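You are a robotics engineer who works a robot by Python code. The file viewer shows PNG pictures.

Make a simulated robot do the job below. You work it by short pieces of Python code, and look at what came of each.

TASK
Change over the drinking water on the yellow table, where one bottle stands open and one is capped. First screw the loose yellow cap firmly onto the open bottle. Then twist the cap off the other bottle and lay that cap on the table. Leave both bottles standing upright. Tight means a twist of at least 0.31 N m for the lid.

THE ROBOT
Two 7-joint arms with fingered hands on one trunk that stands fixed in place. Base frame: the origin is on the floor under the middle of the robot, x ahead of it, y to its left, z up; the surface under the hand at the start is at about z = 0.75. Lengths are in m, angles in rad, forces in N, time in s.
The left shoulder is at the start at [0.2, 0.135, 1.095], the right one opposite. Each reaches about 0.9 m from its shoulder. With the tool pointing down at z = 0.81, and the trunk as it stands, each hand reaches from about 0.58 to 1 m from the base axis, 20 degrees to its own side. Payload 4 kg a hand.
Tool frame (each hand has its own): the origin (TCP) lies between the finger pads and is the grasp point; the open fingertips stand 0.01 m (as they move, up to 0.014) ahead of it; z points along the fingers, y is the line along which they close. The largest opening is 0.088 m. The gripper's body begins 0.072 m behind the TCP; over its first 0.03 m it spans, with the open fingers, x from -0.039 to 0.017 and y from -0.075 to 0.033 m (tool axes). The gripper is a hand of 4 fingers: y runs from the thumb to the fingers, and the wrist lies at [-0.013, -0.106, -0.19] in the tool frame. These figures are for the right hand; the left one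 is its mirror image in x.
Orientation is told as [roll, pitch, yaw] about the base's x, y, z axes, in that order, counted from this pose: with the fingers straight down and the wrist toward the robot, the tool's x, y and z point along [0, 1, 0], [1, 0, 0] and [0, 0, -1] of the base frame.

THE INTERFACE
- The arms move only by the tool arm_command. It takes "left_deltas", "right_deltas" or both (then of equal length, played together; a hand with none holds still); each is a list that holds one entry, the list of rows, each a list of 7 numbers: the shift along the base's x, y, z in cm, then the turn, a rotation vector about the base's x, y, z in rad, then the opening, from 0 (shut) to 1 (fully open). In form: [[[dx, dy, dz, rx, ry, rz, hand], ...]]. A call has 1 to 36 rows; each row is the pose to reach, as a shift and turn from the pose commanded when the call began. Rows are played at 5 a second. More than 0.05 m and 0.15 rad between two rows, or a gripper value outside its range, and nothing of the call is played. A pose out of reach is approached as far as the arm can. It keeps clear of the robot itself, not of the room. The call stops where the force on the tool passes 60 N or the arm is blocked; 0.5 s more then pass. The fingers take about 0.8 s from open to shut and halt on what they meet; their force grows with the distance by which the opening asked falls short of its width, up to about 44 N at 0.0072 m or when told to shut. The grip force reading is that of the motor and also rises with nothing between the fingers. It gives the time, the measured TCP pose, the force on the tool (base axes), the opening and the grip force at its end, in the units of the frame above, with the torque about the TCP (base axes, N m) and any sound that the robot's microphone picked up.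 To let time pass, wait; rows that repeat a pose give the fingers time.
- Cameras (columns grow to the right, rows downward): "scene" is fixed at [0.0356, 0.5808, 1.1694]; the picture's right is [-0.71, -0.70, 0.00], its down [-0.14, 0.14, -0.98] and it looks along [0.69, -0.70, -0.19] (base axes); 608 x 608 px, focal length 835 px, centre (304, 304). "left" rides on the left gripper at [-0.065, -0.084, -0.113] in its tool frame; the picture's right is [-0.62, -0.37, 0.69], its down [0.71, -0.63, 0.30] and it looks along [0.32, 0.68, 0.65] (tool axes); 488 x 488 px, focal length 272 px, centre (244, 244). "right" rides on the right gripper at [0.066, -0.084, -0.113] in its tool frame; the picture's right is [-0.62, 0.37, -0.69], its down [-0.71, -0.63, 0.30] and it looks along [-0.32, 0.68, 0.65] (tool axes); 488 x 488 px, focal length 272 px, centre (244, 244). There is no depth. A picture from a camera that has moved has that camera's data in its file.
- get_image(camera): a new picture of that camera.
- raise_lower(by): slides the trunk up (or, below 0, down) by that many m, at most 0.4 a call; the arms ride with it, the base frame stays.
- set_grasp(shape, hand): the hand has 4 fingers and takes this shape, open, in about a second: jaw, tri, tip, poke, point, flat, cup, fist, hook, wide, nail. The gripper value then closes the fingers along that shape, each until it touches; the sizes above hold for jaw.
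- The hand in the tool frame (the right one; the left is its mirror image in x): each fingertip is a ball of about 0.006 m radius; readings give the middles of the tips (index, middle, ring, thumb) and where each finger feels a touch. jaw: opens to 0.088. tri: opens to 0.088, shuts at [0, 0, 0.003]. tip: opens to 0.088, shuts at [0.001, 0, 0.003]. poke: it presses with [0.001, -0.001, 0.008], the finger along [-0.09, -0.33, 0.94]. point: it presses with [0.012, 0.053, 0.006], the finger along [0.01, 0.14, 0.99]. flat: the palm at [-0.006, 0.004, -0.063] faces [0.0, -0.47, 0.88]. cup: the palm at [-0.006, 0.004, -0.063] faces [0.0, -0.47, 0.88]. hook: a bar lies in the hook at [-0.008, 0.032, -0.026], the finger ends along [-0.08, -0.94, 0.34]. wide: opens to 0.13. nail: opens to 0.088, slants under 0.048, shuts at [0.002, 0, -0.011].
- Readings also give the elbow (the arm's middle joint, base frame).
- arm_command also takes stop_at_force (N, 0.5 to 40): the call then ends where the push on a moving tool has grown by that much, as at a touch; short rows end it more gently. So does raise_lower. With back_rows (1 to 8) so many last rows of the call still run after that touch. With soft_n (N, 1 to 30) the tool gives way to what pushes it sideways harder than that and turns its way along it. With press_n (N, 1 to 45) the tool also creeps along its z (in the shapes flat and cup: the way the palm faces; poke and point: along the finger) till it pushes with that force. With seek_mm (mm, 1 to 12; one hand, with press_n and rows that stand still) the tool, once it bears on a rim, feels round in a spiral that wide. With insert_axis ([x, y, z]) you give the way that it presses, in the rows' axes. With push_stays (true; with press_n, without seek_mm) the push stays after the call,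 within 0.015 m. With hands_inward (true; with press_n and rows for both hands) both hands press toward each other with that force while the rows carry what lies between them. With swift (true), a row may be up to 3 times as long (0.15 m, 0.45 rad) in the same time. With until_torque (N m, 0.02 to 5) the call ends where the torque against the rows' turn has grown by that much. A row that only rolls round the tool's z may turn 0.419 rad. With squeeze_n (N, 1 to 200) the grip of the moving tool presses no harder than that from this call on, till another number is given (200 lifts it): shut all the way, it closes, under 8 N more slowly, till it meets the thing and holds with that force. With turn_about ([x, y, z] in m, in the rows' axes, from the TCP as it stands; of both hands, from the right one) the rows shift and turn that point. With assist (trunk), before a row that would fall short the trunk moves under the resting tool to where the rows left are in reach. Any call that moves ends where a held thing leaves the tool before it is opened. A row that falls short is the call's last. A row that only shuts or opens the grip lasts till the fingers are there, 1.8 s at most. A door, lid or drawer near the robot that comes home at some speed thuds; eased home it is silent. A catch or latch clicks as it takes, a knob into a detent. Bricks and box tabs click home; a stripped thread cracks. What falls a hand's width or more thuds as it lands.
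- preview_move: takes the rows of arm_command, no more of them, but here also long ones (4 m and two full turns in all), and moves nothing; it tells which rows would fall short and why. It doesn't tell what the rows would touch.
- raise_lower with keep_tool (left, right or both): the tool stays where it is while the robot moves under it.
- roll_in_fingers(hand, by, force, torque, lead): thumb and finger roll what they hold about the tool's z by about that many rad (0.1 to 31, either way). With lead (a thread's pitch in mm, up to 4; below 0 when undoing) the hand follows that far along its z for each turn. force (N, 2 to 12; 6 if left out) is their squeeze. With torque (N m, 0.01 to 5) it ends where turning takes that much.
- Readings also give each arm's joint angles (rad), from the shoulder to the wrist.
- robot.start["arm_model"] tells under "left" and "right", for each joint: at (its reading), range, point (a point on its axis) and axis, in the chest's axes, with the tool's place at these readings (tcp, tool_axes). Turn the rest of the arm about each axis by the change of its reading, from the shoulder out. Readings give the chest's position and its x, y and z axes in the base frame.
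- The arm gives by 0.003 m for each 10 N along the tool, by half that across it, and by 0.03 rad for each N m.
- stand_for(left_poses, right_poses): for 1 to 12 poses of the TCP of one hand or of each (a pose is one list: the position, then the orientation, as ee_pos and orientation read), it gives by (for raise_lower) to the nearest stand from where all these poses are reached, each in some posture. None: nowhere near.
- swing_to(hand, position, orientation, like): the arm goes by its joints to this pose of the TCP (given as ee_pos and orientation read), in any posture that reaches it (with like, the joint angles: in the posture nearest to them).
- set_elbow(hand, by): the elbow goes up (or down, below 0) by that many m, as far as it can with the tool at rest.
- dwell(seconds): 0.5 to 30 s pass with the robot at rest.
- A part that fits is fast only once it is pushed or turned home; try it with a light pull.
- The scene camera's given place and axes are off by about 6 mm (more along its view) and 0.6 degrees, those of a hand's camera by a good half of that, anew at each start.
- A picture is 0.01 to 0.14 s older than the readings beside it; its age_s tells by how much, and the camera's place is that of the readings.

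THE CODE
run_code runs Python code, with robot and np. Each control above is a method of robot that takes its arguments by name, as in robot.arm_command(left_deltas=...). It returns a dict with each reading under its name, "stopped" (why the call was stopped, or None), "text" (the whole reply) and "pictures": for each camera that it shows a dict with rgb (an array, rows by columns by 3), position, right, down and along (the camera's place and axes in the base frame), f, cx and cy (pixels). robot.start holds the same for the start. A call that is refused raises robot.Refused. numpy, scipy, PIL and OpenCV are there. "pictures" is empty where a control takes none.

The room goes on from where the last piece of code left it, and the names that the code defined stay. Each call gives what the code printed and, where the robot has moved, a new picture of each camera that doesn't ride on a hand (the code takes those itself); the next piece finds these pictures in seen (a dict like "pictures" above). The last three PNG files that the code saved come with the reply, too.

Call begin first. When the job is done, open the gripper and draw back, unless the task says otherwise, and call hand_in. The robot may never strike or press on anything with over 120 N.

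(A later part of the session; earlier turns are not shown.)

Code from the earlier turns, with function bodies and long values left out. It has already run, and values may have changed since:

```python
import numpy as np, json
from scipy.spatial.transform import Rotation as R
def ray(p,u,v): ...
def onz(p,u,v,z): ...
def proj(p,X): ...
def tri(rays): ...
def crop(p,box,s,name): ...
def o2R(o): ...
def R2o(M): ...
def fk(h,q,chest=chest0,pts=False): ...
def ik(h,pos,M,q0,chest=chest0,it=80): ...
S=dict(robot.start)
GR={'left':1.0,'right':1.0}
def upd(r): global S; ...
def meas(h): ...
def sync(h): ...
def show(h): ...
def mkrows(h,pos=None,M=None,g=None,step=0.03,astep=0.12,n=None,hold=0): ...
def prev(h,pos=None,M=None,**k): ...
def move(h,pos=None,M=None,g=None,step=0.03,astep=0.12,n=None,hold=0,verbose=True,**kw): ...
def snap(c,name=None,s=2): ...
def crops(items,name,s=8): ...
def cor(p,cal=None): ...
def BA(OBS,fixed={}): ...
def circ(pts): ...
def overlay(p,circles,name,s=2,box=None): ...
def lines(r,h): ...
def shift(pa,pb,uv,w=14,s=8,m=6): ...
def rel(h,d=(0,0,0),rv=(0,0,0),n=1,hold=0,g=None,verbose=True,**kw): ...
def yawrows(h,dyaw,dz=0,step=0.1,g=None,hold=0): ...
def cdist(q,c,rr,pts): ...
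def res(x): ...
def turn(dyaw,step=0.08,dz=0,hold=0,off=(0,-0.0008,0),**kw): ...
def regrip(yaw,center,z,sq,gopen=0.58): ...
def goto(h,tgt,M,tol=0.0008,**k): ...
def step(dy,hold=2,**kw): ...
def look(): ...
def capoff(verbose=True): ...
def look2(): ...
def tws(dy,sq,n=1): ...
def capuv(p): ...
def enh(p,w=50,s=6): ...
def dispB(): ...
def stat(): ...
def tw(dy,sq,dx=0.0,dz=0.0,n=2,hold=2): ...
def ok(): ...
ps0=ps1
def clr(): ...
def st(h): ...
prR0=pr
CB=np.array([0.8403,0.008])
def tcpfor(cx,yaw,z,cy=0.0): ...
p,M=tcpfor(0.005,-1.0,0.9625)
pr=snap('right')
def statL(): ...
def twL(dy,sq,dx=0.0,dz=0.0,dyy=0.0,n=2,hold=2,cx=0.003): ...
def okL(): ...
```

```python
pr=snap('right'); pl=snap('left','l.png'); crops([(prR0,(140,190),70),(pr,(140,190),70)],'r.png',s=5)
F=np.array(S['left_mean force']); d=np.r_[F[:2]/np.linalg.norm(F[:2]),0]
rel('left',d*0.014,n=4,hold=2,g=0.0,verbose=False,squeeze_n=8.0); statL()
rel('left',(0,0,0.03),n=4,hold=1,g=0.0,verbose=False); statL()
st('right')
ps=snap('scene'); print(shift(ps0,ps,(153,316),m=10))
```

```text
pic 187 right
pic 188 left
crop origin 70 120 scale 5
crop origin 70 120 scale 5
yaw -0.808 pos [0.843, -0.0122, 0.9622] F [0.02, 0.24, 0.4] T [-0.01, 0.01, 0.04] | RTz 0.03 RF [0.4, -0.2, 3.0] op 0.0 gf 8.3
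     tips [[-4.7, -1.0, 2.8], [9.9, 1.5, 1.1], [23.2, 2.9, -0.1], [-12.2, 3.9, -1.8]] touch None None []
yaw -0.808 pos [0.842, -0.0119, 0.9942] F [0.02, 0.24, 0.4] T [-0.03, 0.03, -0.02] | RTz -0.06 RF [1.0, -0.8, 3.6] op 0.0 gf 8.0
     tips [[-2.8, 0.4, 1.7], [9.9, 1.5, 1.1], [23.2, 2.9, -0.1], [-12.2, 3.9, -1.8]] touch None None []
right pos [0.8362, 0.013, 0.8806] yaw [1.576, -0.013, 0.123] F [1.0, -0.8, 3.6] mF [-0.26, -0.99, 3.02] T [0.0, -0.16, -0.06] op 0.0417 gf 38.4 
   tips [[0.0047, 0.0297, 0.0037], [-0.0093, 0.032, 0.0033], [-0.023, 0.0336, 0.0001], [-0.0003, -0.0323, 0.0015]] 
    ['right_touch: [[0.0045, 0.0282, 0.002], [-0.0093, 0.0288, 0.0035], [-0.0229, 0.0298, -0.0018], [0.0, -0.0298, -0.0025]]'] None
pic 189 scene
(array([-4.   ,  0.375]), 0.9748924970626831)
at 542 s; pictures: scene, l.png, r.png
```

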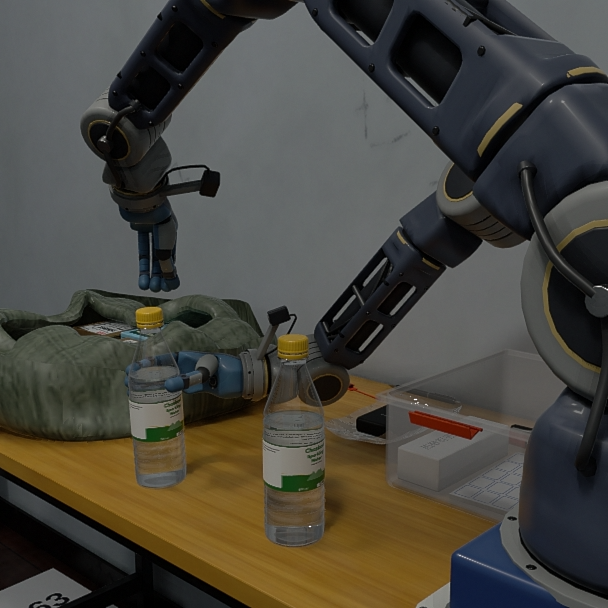

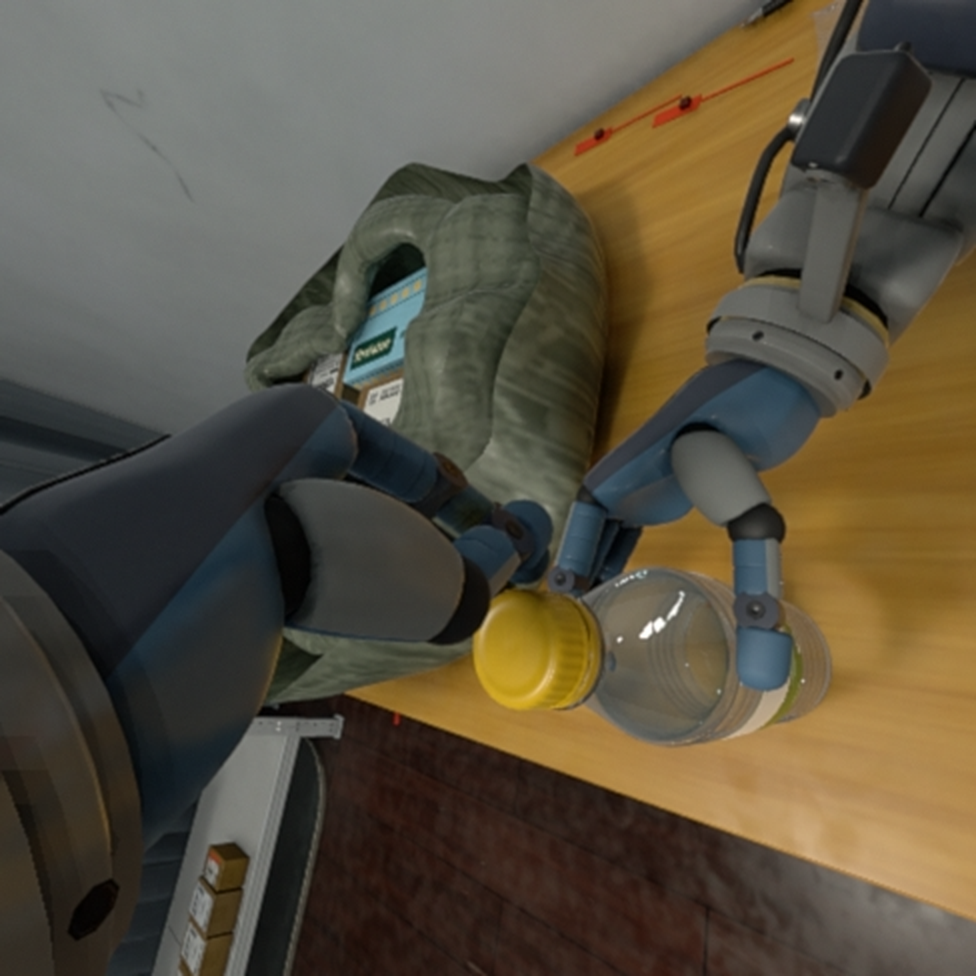

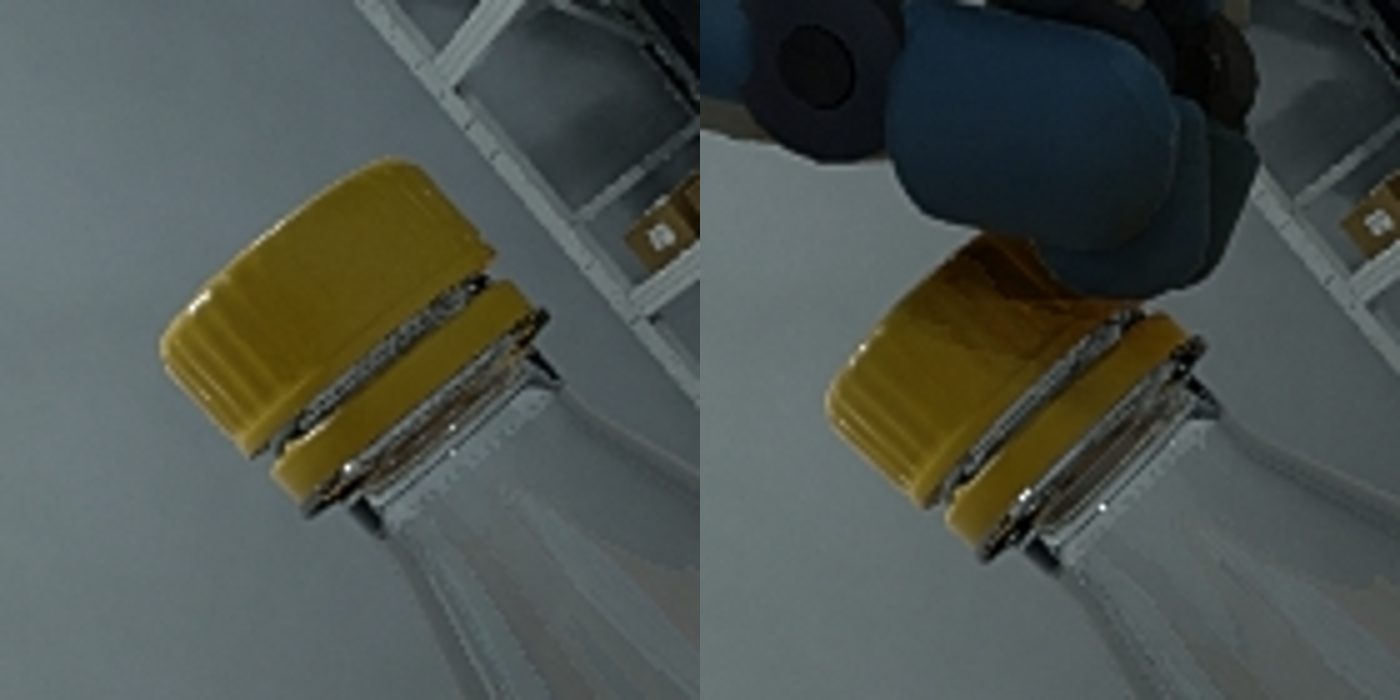

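```python
rel('left',(0,0,0.02),n=2,hold=3,g=0.66,verbose=False); 
rel('right',(0,0,0.006),n=3,hold=2,g=0.0,verbose=False,squeeze_n=26.0); st('right')
Mt=meas('right')[1]
rel('right',(0.002,-0.020,0),R.from_matrix(o2R([np.pi/2,0,0.10])@Mt.T).as_rotvec(),n=6,hold=2,g=0.0,verbose=False); st('right')
rel('right',(0,0,-0.008),n=8,hold=1,g=0.0,verbose=False,stop_at_force=4.0); st('right')
print(S['right_elbow'],clr())
```

```text
right pos [0.8353, 0.0143, 0.8864] yaw [1.575, -0.007, 0.125] F [0.0, 0.6, -3.7] mF [0.12, -0.16, -2.88] T [0.03, -0.06, -0.01] op 0.0395 gf 25.9 
   tips [[0.0047, 0.0267, 0.0032], [-0.0105, 0.0287, 0.003], [-0.0228, 0.0305, 0.0003], [0.0012, -0.0294, 0.0025]] 
    ['right_touch: [[0.0035, 0.0251, 0.0025], [-0.0103, 0.0251, 0.002], [-0.0217, 0.0254, -0.0006], [0.0011, -0.0267, -0.0004]]'] None
right pos [0.838, -0.005, 0.8878] yaw [1.576, -0.003, 0.098] F [0.2, 1.0, 2.2] mF [-0.25, 1.6, 2.68] T [0.11, -0.03, 0.02] op 0.0388 gf 26.1 
   tips [[0.0056, 0.0262, 0.0033], [-0.0083, 0.0285, 0.0039], [-0.0218, 0.0298, 0.0003], [0.0012, -0.0294, 0.0025]] 
    ['right_touch: [[0.0048, 0.0245, 0.0025], [-0.0088, 0.0255, 0.0019], [-0.0211, 0.0279, -0.0007], [0.0015, -0.027, 0.0008]]'] None
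right pos [0.8377, -0.0052, 0.8883] yaw [1.58, -0.003, 0.098] F [-0.1, 0.8, 2.0] mF [-0.25, 1.6, 2.68] T [0.1, 0.09, 0.01] op 0.0383 gf 26.0 
   tips [[0.0049, 0.0248, 0.0035], [-0.0083, 0.0285, 0.0039], [-0.0218, 0.0298, 0.0003], [0.0012, -0.0294, 0.0025]] 
    ['right_touch: [[0.0052, 0.0234, 0.0022], [-0.009, 0.0263, 0.0027], [-0.0219, 0.0273, -0.0012], [0.0005, -0.0288, -0.0002]]'] stopped in row 4 (right hand): the force on the tool changed by as much as was asked; the commanded pose now lies on the row's line, as far along as the tool got
[0.5359, -0.2638, 1.1102] 0.09491920204989374
at 548 s; pictures: scene
```

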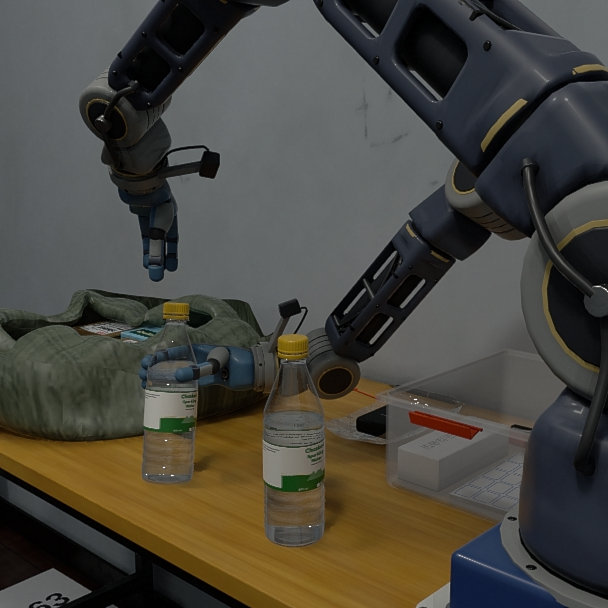

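```python
ps=snap('scene'); pl=snap('left'); pr=snap('right')
def ymask(p,box):
    a=p['rgb'].astype(int); x0,y0,x1,y1=box
    r,g,b=a[...,0],a[...,1],a[...,2]
    m=(b<0.35*r)&(g>0.68*r)&(r>60); mm=np.zeros_like(m); mm[y0:y1,x0:x1]=m[y0:y1,x0:x1]
    ys,xs=np.nonzero(mm); return np.array([xs.mean()+.5,ys.mean()+.5])
print(ymask(ps,(150,295,200,330)),ymask(ps0,(130,300,180,335)))
C0=np.array([0.838,-0.005])
overlay(pl,[((C0[0],C0[1],0.9665),0.0155),((C0[0],C0[1],0.755),0.032)],'l.png')
overlay(pr,[((C0[0],C0[1],0.9665),0.0155),((C0[0],C0[1],0.755),0.032)],'r.png')
overlay(ps,[((C0[0],C0[1],0.9665),0.0155),((C0[0],C0[1],0.755),0.032)],'s.png',s=4,box=(90,270,330,510))
```

```text
pic 190 scene
pic 191 left
pic 192 right
[176.0774 310.9323] [153.2132 317.4569]
at 548 s; pictures: l.png, r.png, s.png
```

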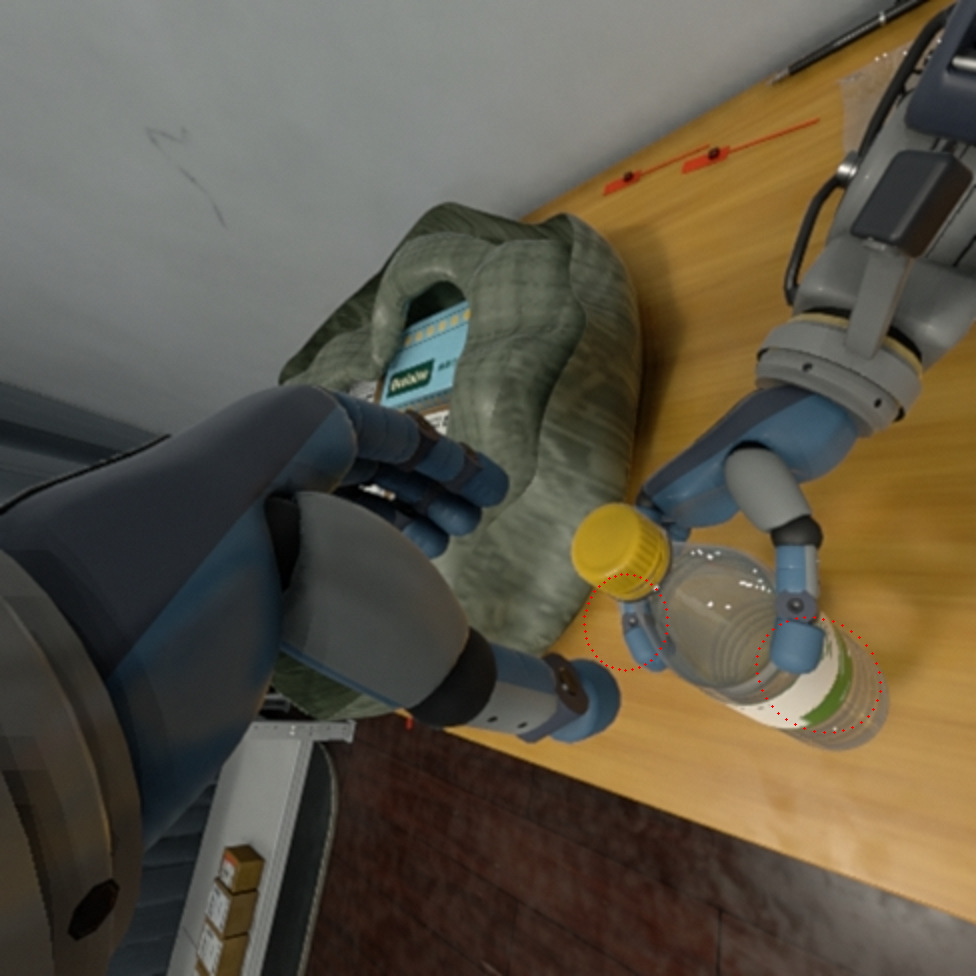

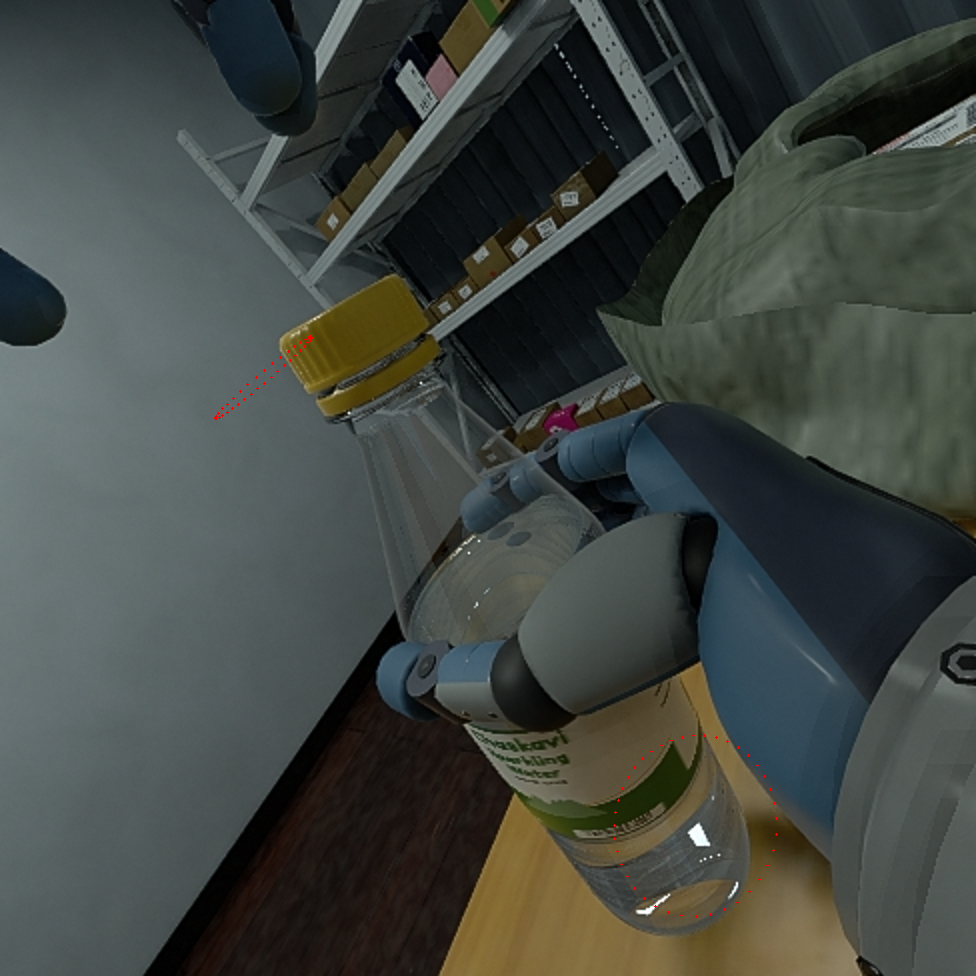

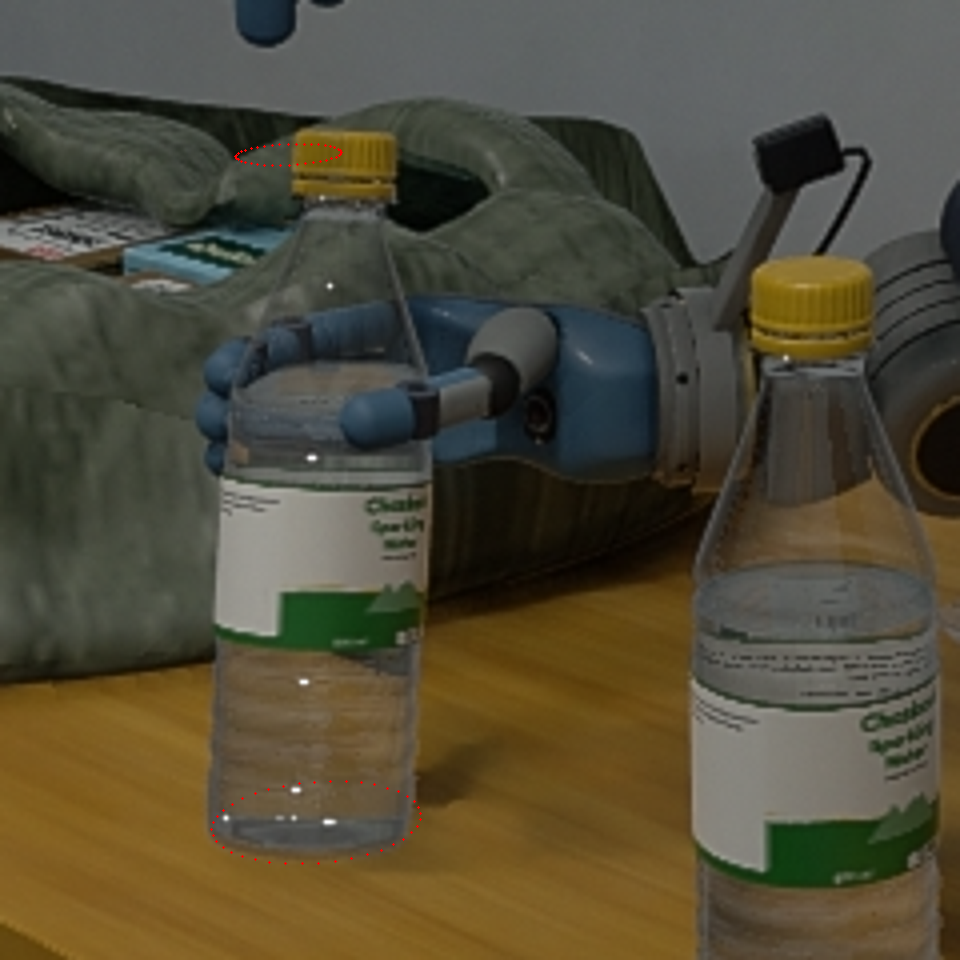

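```python
rel('right',(-0.001,0.010,-0.0025),n=5,hold=2,g=0.0,verbose=False,squeeze_n=16.0); st('right')
ps=snap('scene'); print(ymask(ps,(140,295,200,330)))
rel('right',(-0.001,0.009,-0.0025),n=5,hold=2,g=0.0,verbose=False); st('right')
ps=snap('scene'); print(ymask(ps,(130,295,200,330)))
pl=snap('left')
C0=np.array([0.838,0.002])
overlay(pl,[((C0[0],C0[1],0.9665),0.0155),((C0[0],C0[1],0.755),0.032)],'l.png')
overlay(ps,[((C0[0],C0[1],0.9665),0.0155),((C0[0],C0[1],0.755),0.032)],'s.png',s=4,box=(90,270,330,510))
```

```text
right pos [0.8358, 0.0037, 0.8869] yaw [1.569, 0.002, 0.097] F [-0.6, 0.1, 5.9] mF [-0.91, 1.26, 5.77] T [-0.04, 0.05, 0.0] op 0.0417 gf 16.0 
   tips [[0.0047, 0.0257, 0.0025], [-0.0089, 0.0277, 0.0028], [-0.0224, 0.0296, 0.0004], [-0.0006, -0.0314, 0.0025]] 
    ['right_touch: [[0.0051, 0.023, 0.0032], [-0.0089, 0.0255, 0.0022], [-0.0231, 0.0259, -0.0017], [0.0008, -0.0289, 0.0004]]'] None
pic 193 scene
[167.3198 312.689 ]
right pos [0.8362, 0.0128, 0.8854] yaw [1.568, -0.002, 0.097] F [-1.5, 0.7, 7.2] mF [-1.99, 0.88, 7.78] T [-0.05, 0.08, -0.03] op 0.042 gf 16.2 
   tips [[0.0049, 0.0248, 0.004], [-0.0089, 0.0277, 0.0028], [-0.0224, 0.0296, 0.0004], [0.0008, -0.0316, 0.0024]] 
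    ['right_touch: [[0.0049, 0.0234, 0.0029], [-0.0092, 0.0253, 0.0021], [-0.0218, 0.0245, -0.0014], [-0.0001, -0.0284, 0.0002]]'] None
pic 194 scene
[156.8211 314.8553]
pic 195 left
at 551 s; pictures: scene, l.png, s.png
```

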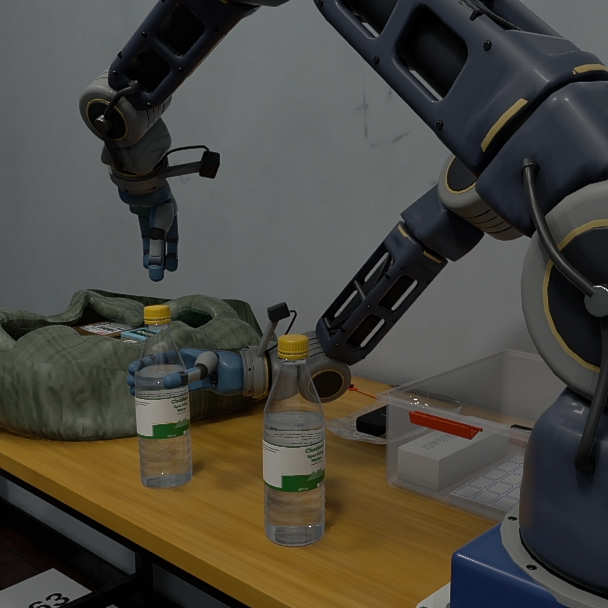

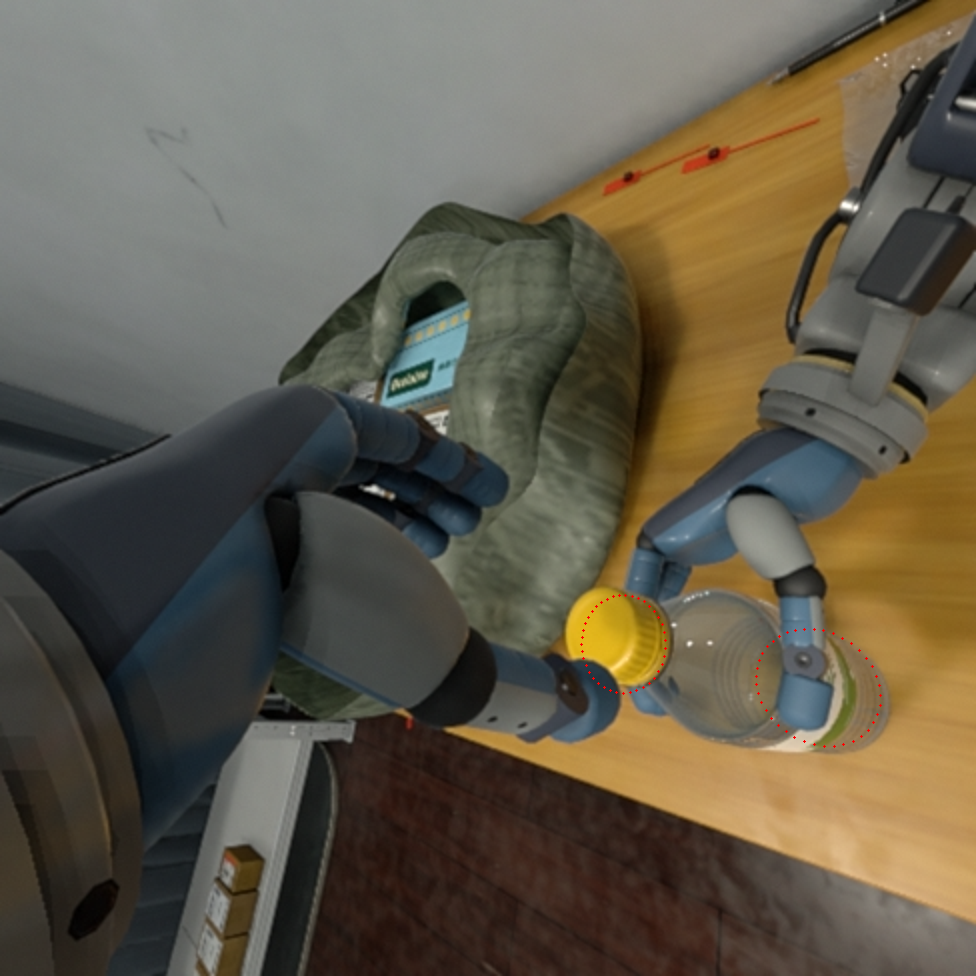

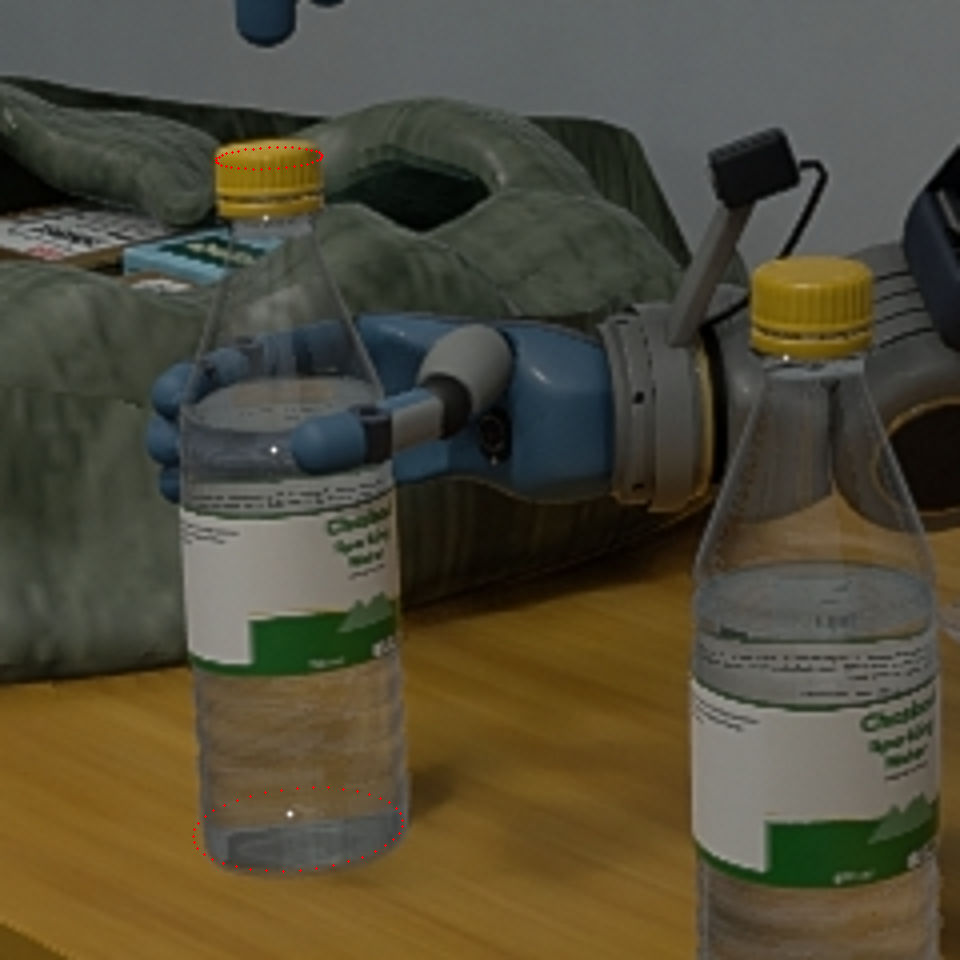

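```python
rel('right',(-0.004,0.002,0.0),n=3,hold=2,g=0.0,verbose=False,squeeze_n=8.0); st('right')
rel('right',hold=3,g=0.0,verbose=False,squeeze_n=2.0); st('right')
rel('right',hold=3,g=0.72,verbose=False); st('right')
rel('right',hold=3,g=0.82,verbose=False)
rel('right',hold=4,g=0.97,verbose=False); st('right')
upd(robot.dwell(seconds=1.0))
ps=snap('scene'); print(ymask(ps,(130,295,200,330)))
pl=snap('left'); pr=snap('right')
C0=np.array([0.834,0.003])
overlay(pl,[((C0[0],C0[1],0.9665),0.0155),((C0[0],C0[1],0.755),0.032)],'l.png')
overlay(pr,[((C0[0],C0[1],0.9665),0.0155),((C0[0],C0[1],0.755),0.032)],'r.png')
overlay(ps,[((C0[0],C0[1],0.9665),0.0155),((C0[0],C0[1],0.755),0.032)],'s.png',s=4,box=(90,270,330,510))
```

```text
right pos [0.8329, 0.0156, 0.8845] yaw [1.568, -0.004, 0.097] F [-1.3, 1.0, 6.0] mF [-1.33, 1.01, 5.9] T [-0.03, -0.07, 0.0] op 0.0439 gf 8.0 
   tips [[0.0049, 0.0248, 0.004], [-0.0089, 0.0277, 0.0028], [-0.0224, 0.0296, 0.0004], [-0.0002, -0.0312, 0.0018]] 
    ['right_touch: [[0.0055, 0.023, 0.0033], [-0.0089, 0.0244, 0.0019], [-0.0232, 0.026, -0.0003], [-0.002, -0.0297, -0.0001]]'] None
right pos [0.833, 0.0156, 0.8839] yaw [1.568, -0.004, 0.097] F [-1.3, 1.1, 5.3] mF [-0.98, 0.96, 5.52] T [-0.01, -0.02, -0.02] op 0.0454 gf 2.2 
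   tips [[0.0061, 0.0269, 0.004], [-0.0086, 0.0278, 0.0038], [-0.0231, 0.0303, 0.0004], [0.0001, -0.0329, 0.0024]] 
    ['right_touch: [[0.0047, 0.0233, 0.0032], [-0.0089, 0.0256, 0.0019], [-0.0221, 0.0264, -0.0004], [0.0001, -0.0304, -0.0001]]'] None
right pos [0.8309, 0.0154, 0.8843] yaw [1.568, -0.001, 0.097] F [-0.7, 0.2, 0.2] mF [-0.63, 0.15, 0.52] T [0.0, 0.02, -0.02] op 0.0614 gf 0.0 
   tips [[0.0046, 0.0382, 0.0024], [-0.0091, 0.0371, 0.0036], [-0.0233, 0.0379, -0.0004], [-0.0011, -0.0373, 0.0017]] 
    ['right_touch: [-, -, -, [0.0, -0.0332, -0.001]]'] None
right pos [0.831, 0.0154, 0.8841] yaw [1.568, -0.001, 0.097] F [0.0, 0.3, 0.6] mF [-0.04, -0.17, -0.02] T [-0.03, -0.03, 0.02] op 0.078 gf 0.1 
   tips [[0.0051, 0.0491, 0.0016], [-0.0086, 0.0487, 0.0026], [-0.0231, 0.0484, 0.0007], [-0.0001, -0.0486, 0.001]] 
    [] None
pic 196 scene
[160.3565 318.4761]
pic 197 left
pic 198 right
at 565 s; pictures: scene, l.png, r.png, s.png
```

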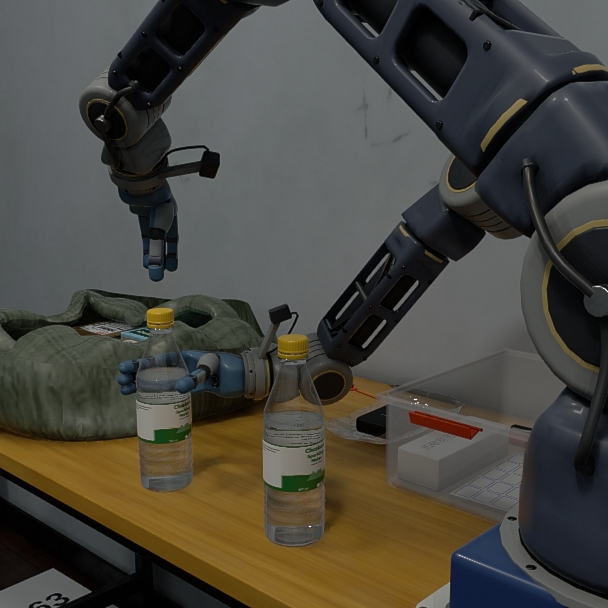

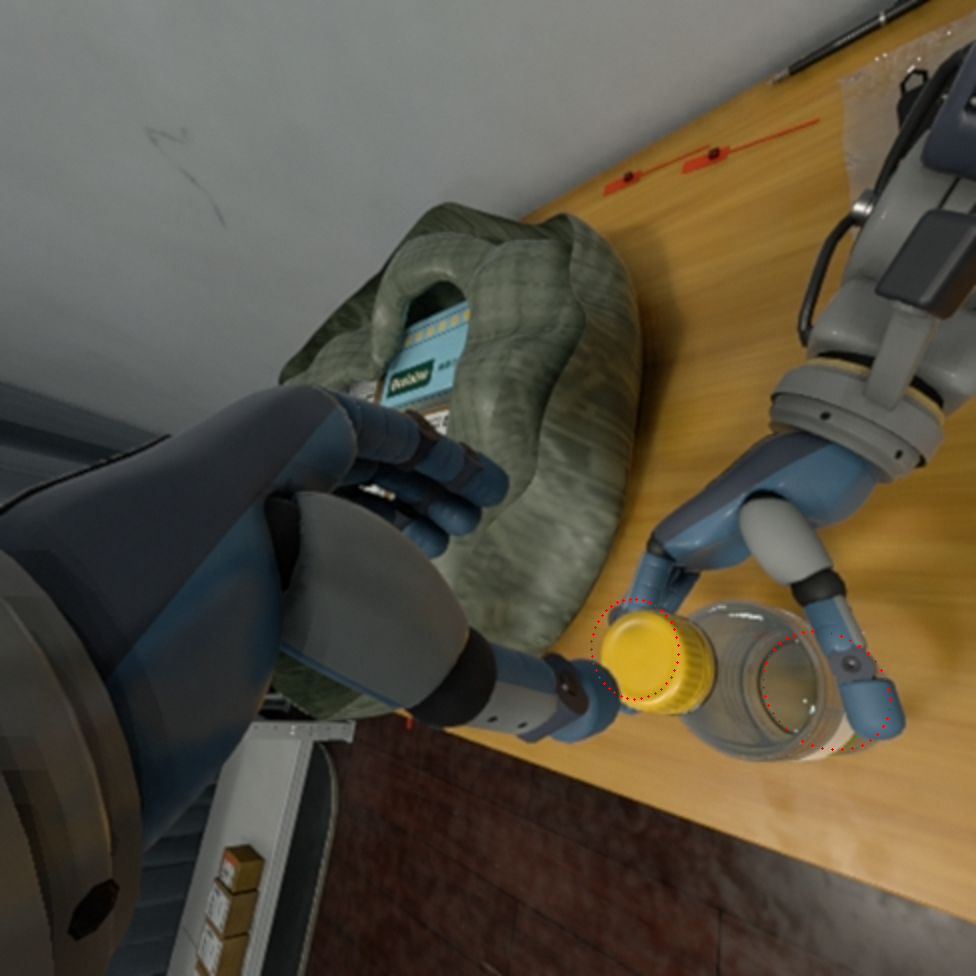

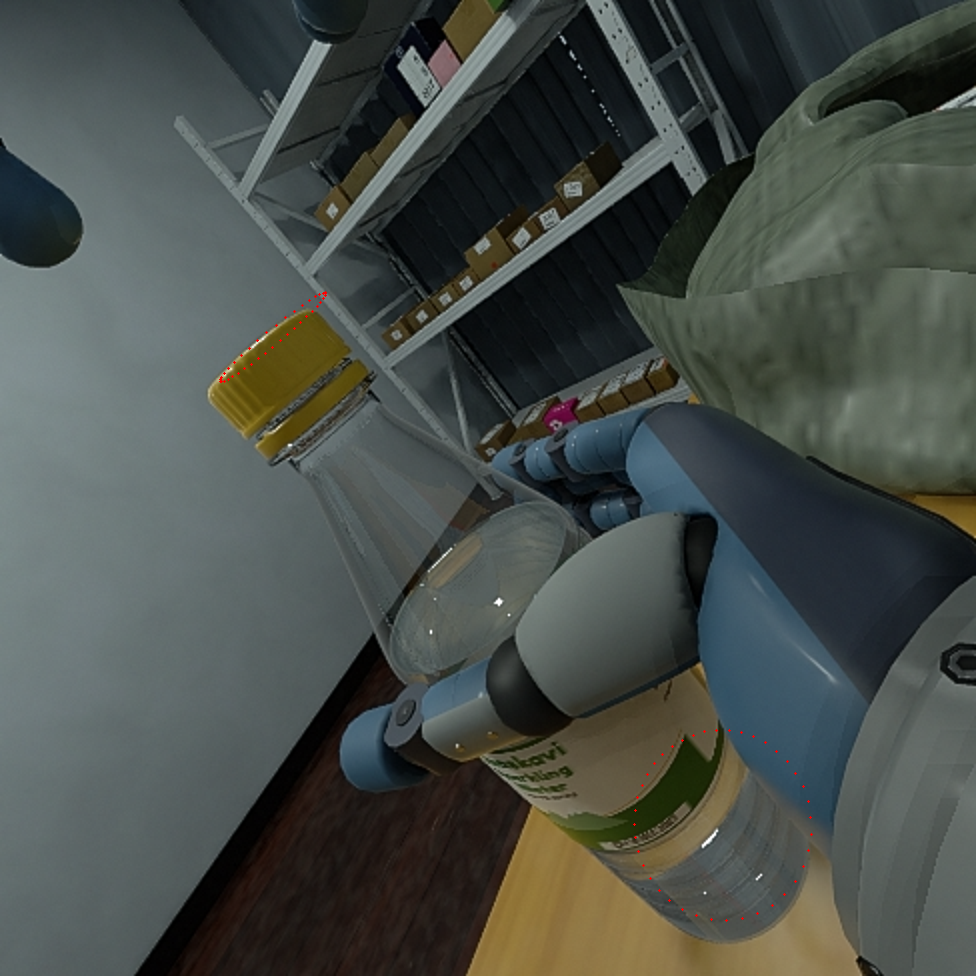

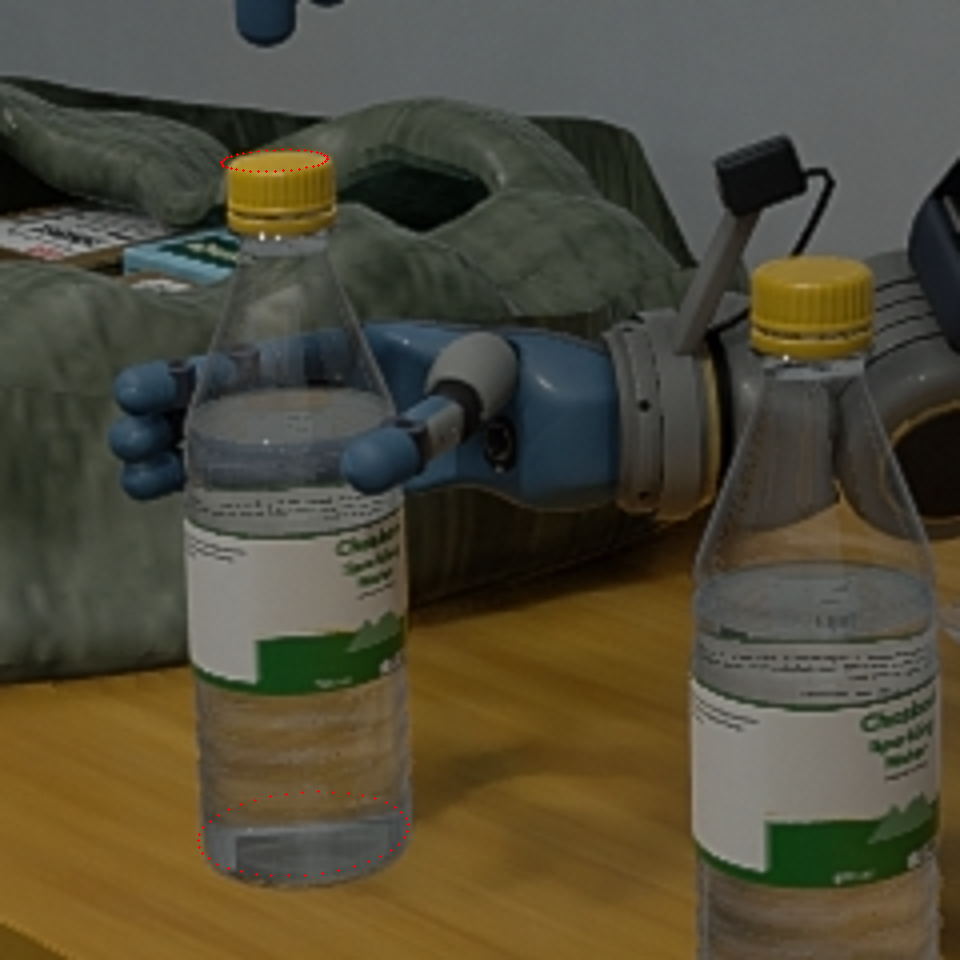

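```python
def ymask2(p,c,w=45,thr=0.33):
    a=p['rgb'].astype(float); r,g,b=a[...,0],a[...,1],a[...,2]
    m=(b<thr*r)&(g>0.70*r)&(r>50); mm=np.zeros_like(m); u,v=map(int,c); mm[max(0,v-w):v+w,max(0,u-w):u+w]=m[max(0,v-w):v+w,max(0,u-w):u+w]
    return mm
for C0 in [np.array([0.8295,0.0055])]:
    overlay(pl,[((C0[0],C0[1],0.9655),0.0150),((C0[0],C0[1],0.9535),0.0155)],'l.png',s=8,box=(280,280,380,380))
    overlay(pr,[((C0[0],C0[1],0.9655),0.0150),((C0[0],C0[1],0.9535),0.0155)],'r.png',s=8,box=(90,135,200,245))
    overlay(ps,[((C0[0],C0[1],0.9655),0.0150),((C0[0],C0[1],0.9535),0.0155)],'s.png',s=12,box=(130,290,190,350))
```

```text
at 565 s; pictures: l.png, r.png, s.png
```

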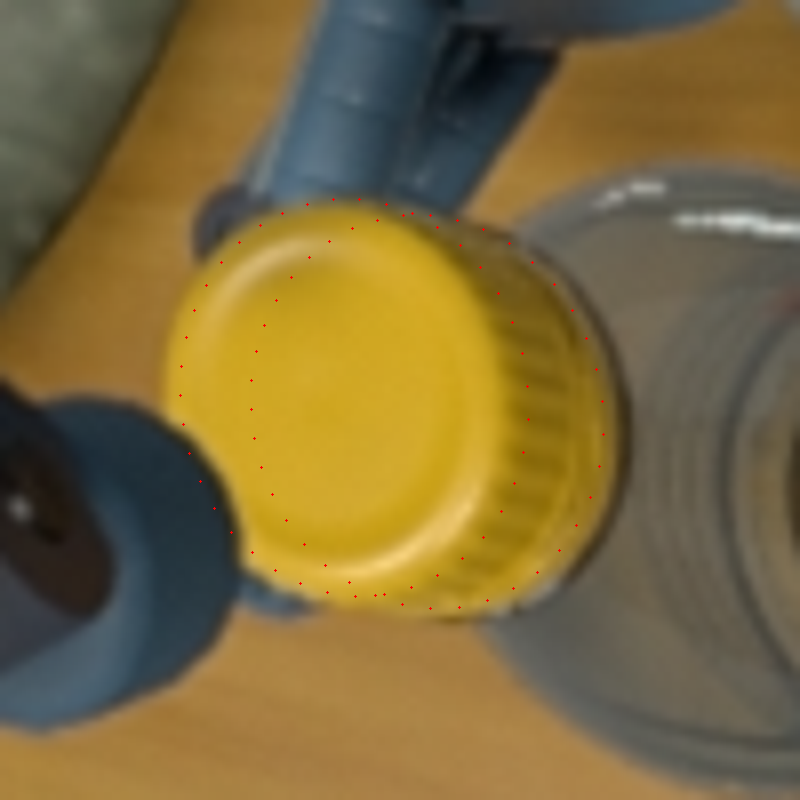

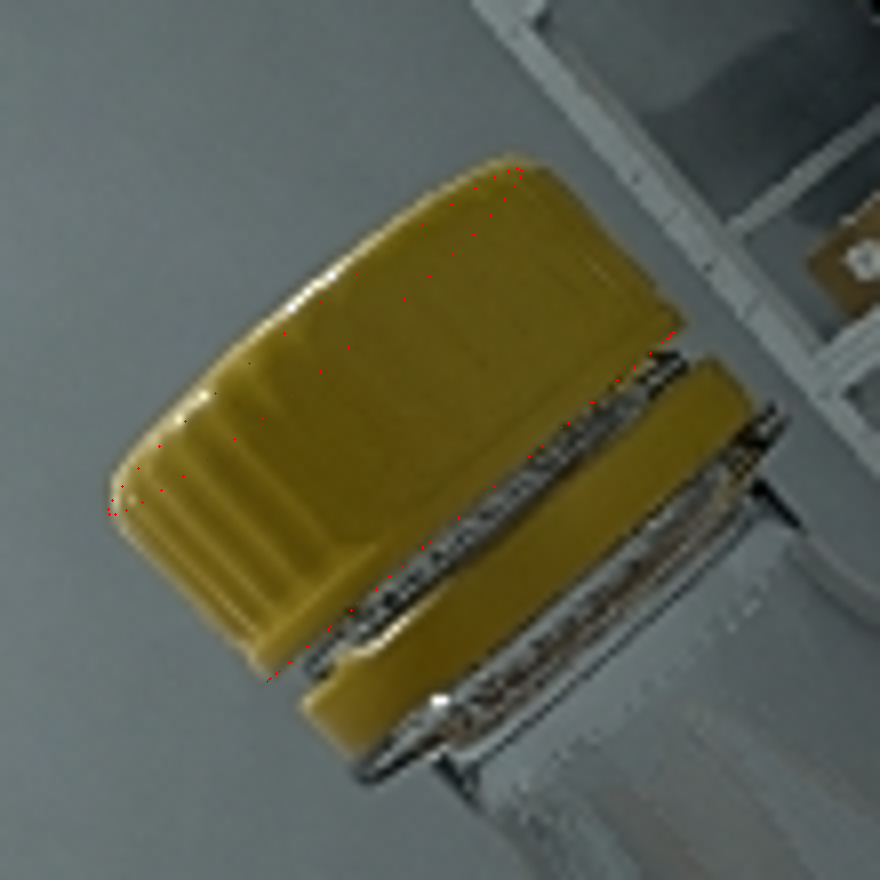

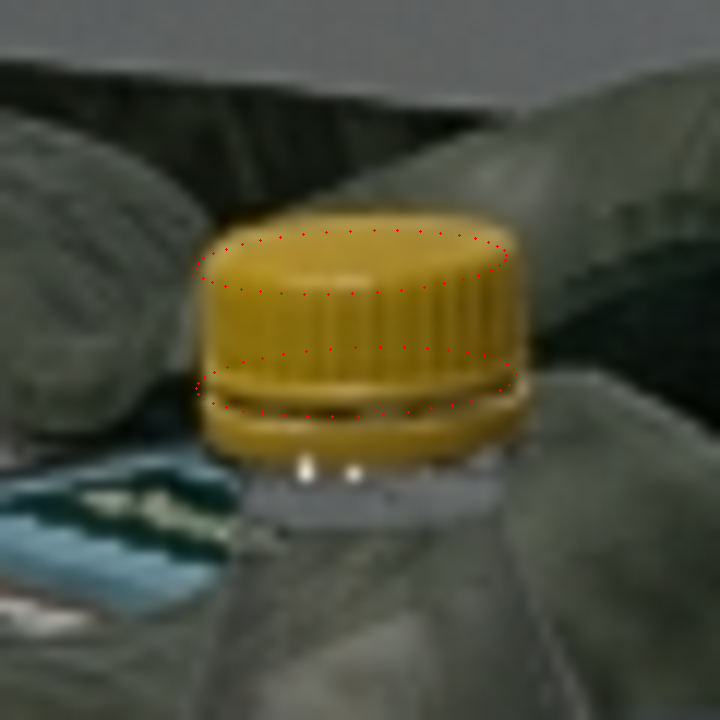

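```python
CB=np.array([0.8298,0.0052]); ps0=ps
MH=o2R([np.pi/2,0,0.10])
goto('right',[CB[0],CB[1]-0.001,0.875],MH,step=0.006,stop_at_force=2.5)
print(S['right_elbow'],clr())
rel('right',hold=2,g=0.85,verbose=False,squeeze_n=3.0)
rel('right',hold=3,g=0.0,verbose=False,squeeze_n=3.0); st('right')
rel('right',hold=3,g=0.0,verbose=False,squeeze_n=14.0)
rel('right',(0,0,-0.003),hold=3,g=0.0,verbose=False,squeeze_n=14.0); st('right')
rel('right',hold=4,g=0.0,verbose=False,squeeze_n=30.0); st('right')
for i in range(4):
    if S['right_mean force'][2]>8: break
    rel('right',(0,0,-0.0015),hold=3,g=0.0,verbose=False); st('right')
ps=snap('scene'); print(ymask(ps,(130,295,200,335)),ymask(ps0,(130,295,200,335)))
```

```text
right t 570.9 pos [0.831, 0.0036, 0.874] ori [1.574, -0.006, 0.1] F [0.4, 0.9, -0.6] T [-0.02, -0.03, 0.0] open 0.078 gf 0.1 q [0.405, 1.445, 0.499, 1.271, -1.581, -1.042, 1.958] stop None
[0.5399, -0.2605, 1.1046] 0.08443271864909868
right pos [0.8311, 0.0037, 0.8741] yaw [1.574, -0.006, 0.098] F [0.8, -0.1, -0.6] mF [0.32, 0.08, 0.1] T [-0.01, -0.05, -0.02] op 0.0596 gf 2.6 
   tips [[0.0049, 0.0308, 0.0034], [-0.009, 0.032, 0.0029], [-0.0235, 0.0316, 0.0005], [0.001, -0.0412, 0.0024]] 
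    ['right_touch: [[0.005, 0.0267, 0.0044], [-0.0093, 0.0265, 0.0043], [-0.0229, 0.0261, 0.0009], [0.001, -0.0358, -0.0012]]'] None
right pos [0.8327, 0.0047, 0.8746] yaw [1.575, -0.009, 0.098] F [-1.3, -0.6, 5.1] mF [-0.46, -0.05, 3.7] T [0.03, -0.06, -0.07] op 0.0573 gf 14.0 
   tips [[0.0051, 0.0304, 0.0032], [-0.0088, 0.0303, 0.0031], [-0.0232, 0.0301, -0.0001], [0.0009, -0.0398, 0.0038]] 
    ['right_touch: [[0.0048, 0.0258, 0.0041], [-0.0087, 0.0257, 0.0041], [-0.0232, 0.0251, 0.0017], [0.0002, -0.0366, -0.0015]]'] None
right pos [0.8328, 0.0048, 0.8745] yaw [1.575, -0.009, 0.098] F [-0.1, -0.6, 2.7] mF [-0.53, -0.38, 3.51] T [0.02, -0.09, -0.03] op 0.0541 gf 30.3 
   tips [[0.0045, 0.0283, 0.0029], [-0.0096, 0.0285, 0.0029], [-0.0229, 0.0291, -0.0003], [0.0011, -0.0369, 0.003]] 
    ['right_touch: [[0.0052, 0.0261, 0.0039], [-0.0085, 0.0264, 0.0041], [-0.0235, 0.025, 0.0013], [0.0011, -0.0339, -0.0011]]'] None
right pos [0.8328, 0.0046, 0.8741] yaw [1.575, -0.011, 0.098] F [-1.1, -0.4, 7.4] mF [-0.71, -0.37, 6.17] T [0.01, -0.09, -0.02] op 0.0509 gf 30.2 
   tips [[0.0045, 0.0283, 0.0029], [-0.0096, 0.0285, 0.0029], [-0.0225, 0.0289, 0.0006], [0.0011, -0.0369, 0.003]] 
    ['right_touch: [[0.0044, 0.0254, 0.0038], [-0.0092, 0.0264, 0.0028], [-0.0222, 0.0248, 0.0014], [0.0017, -0.0334, -0.0015]]'] None
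right pos [0.8322, 0.0044, 0.8735] yaw [1.577, -0.012, 0.097] F [-0.4, -1.0, 8.5] mF [-1.18, -0.72, 9.27] T [0.01, -0.06, -0.01] op 0.0504 gf 30.4 
   tips [[0.0045, 0.0283, 0.0029], [-0.0096, 0.0285, 0.0029], [-0.0225, 0.0289, 0.0006], [0.0011, -0.0369, 0.003]] 
    ['right_touch: [[0.0054, 0.0266, 0.0037], [-0.0086, 0.0262, 0.0025], [-0.022, 0.0256, 0.0013], [0.0012, -0.0344, -0.0023]]'] None
pic 199 scene
[159.0957 318.3534] [160.3565 318.4761]
at 578 s; pictures: scene
```

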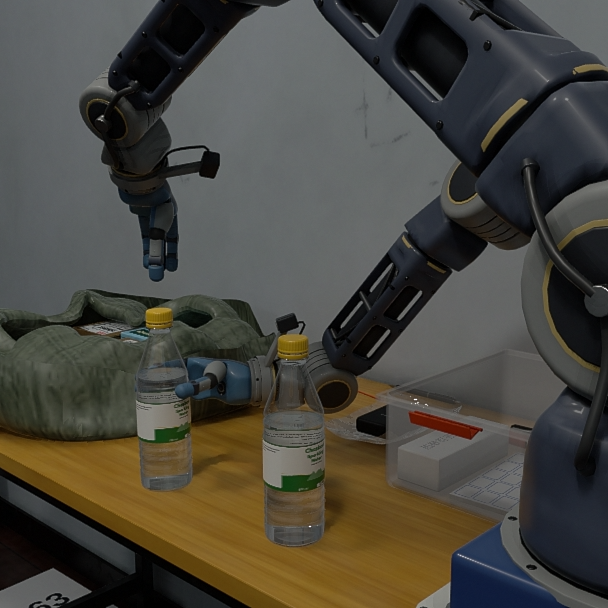

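```python
upd(robot.set_grasp(shape='tri',hand='left')); GR['left']=1.0; sync('left'); print(S['left_fingertips'])
CB=np.array([0.8312,0.0055])
p,M=tcpfor(0.0,-1.0,0.988); move('left',p,M,g=0.66,step=0.015,hold=2)
p,M=tcpfor(0.0,-1.0,0.9625); goto('left',p,M,step=0.006,stop_at_force=2.5)
rel('left',hold=5,g=0.0,verbose=False,squeeze_n=4.0); statL()
prR0=snap('right'); 
def capfit():
    tp=np.array(S['left_fingertips'])[[0,1,3],:2]
    A=2*(tp[1:]-tp[0]); b=(tp[1:]**2).sum(1)-(tp[0]**2).sum(); c=np.linalg.solve(A,b); return c,np.linalg.norm(tp[0]-c)
print(capfit())
pl=snap('left','l.png'); crops([(prR0,(130,180),70)],'r.png',s=6)
```

```text
[[-0.007, 0.0469, 0.0027], [0.0074, 0.0489, 0.0029], [0.0208, -0.0064, -0.044], [-0.0004, -0.0497, 0.0011]]
left t 580.9 pos [0.8295, 0.0077, 0.9891] ori [0.001, -0.003, -0.997] F [-0.2, -0.4, -0.1] T [-0.03, 0.02, 0.03] open 0.0583 gf 0.1 q [-0.01, 0.815, 0.073, 1.288, 0.7, 0.756, -1.398] stop None
left t 585.2 pos [0.8333, 0.0058, 0.9623] ori [-0.002, 0.001, -0.996] F [0.1, 0.5, -0.2] T [0.02, -0.02, -0.02] open 0.0575 gf 0.0 q [-0.003, 0.859, 0.094, 1.292, 0.709, 0.716, -1.428] stop None
yaw -0.996 pos [0.8334, 0.0057, 0.9623] F [0.27, -0.29, 0.06] T [-0.02, -0.01, 0.02] | RTz 0.03 RF [-1.5, -0.9, 7.7] op 0.0227 gf 3.7
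     tips [[-8.8, 17.3, 3.6], [7.6, 15.1, 2.7], [21.4, -4.7, -51.0], [-0.6, -20.3, 3.0]] touch [[-7.0, 12.8, 4.2], [3.8, 10.8, 2.9], '-', [-0.1, -17.0, 2.9]] None []
pic 200 right
(array([-0.0029, -0.0011]), np.float64(0.0193277055560049))
pic 201 left
crop origin 60 110 scale 6
at 588 s; pictures: scene, l.png, r.png
```

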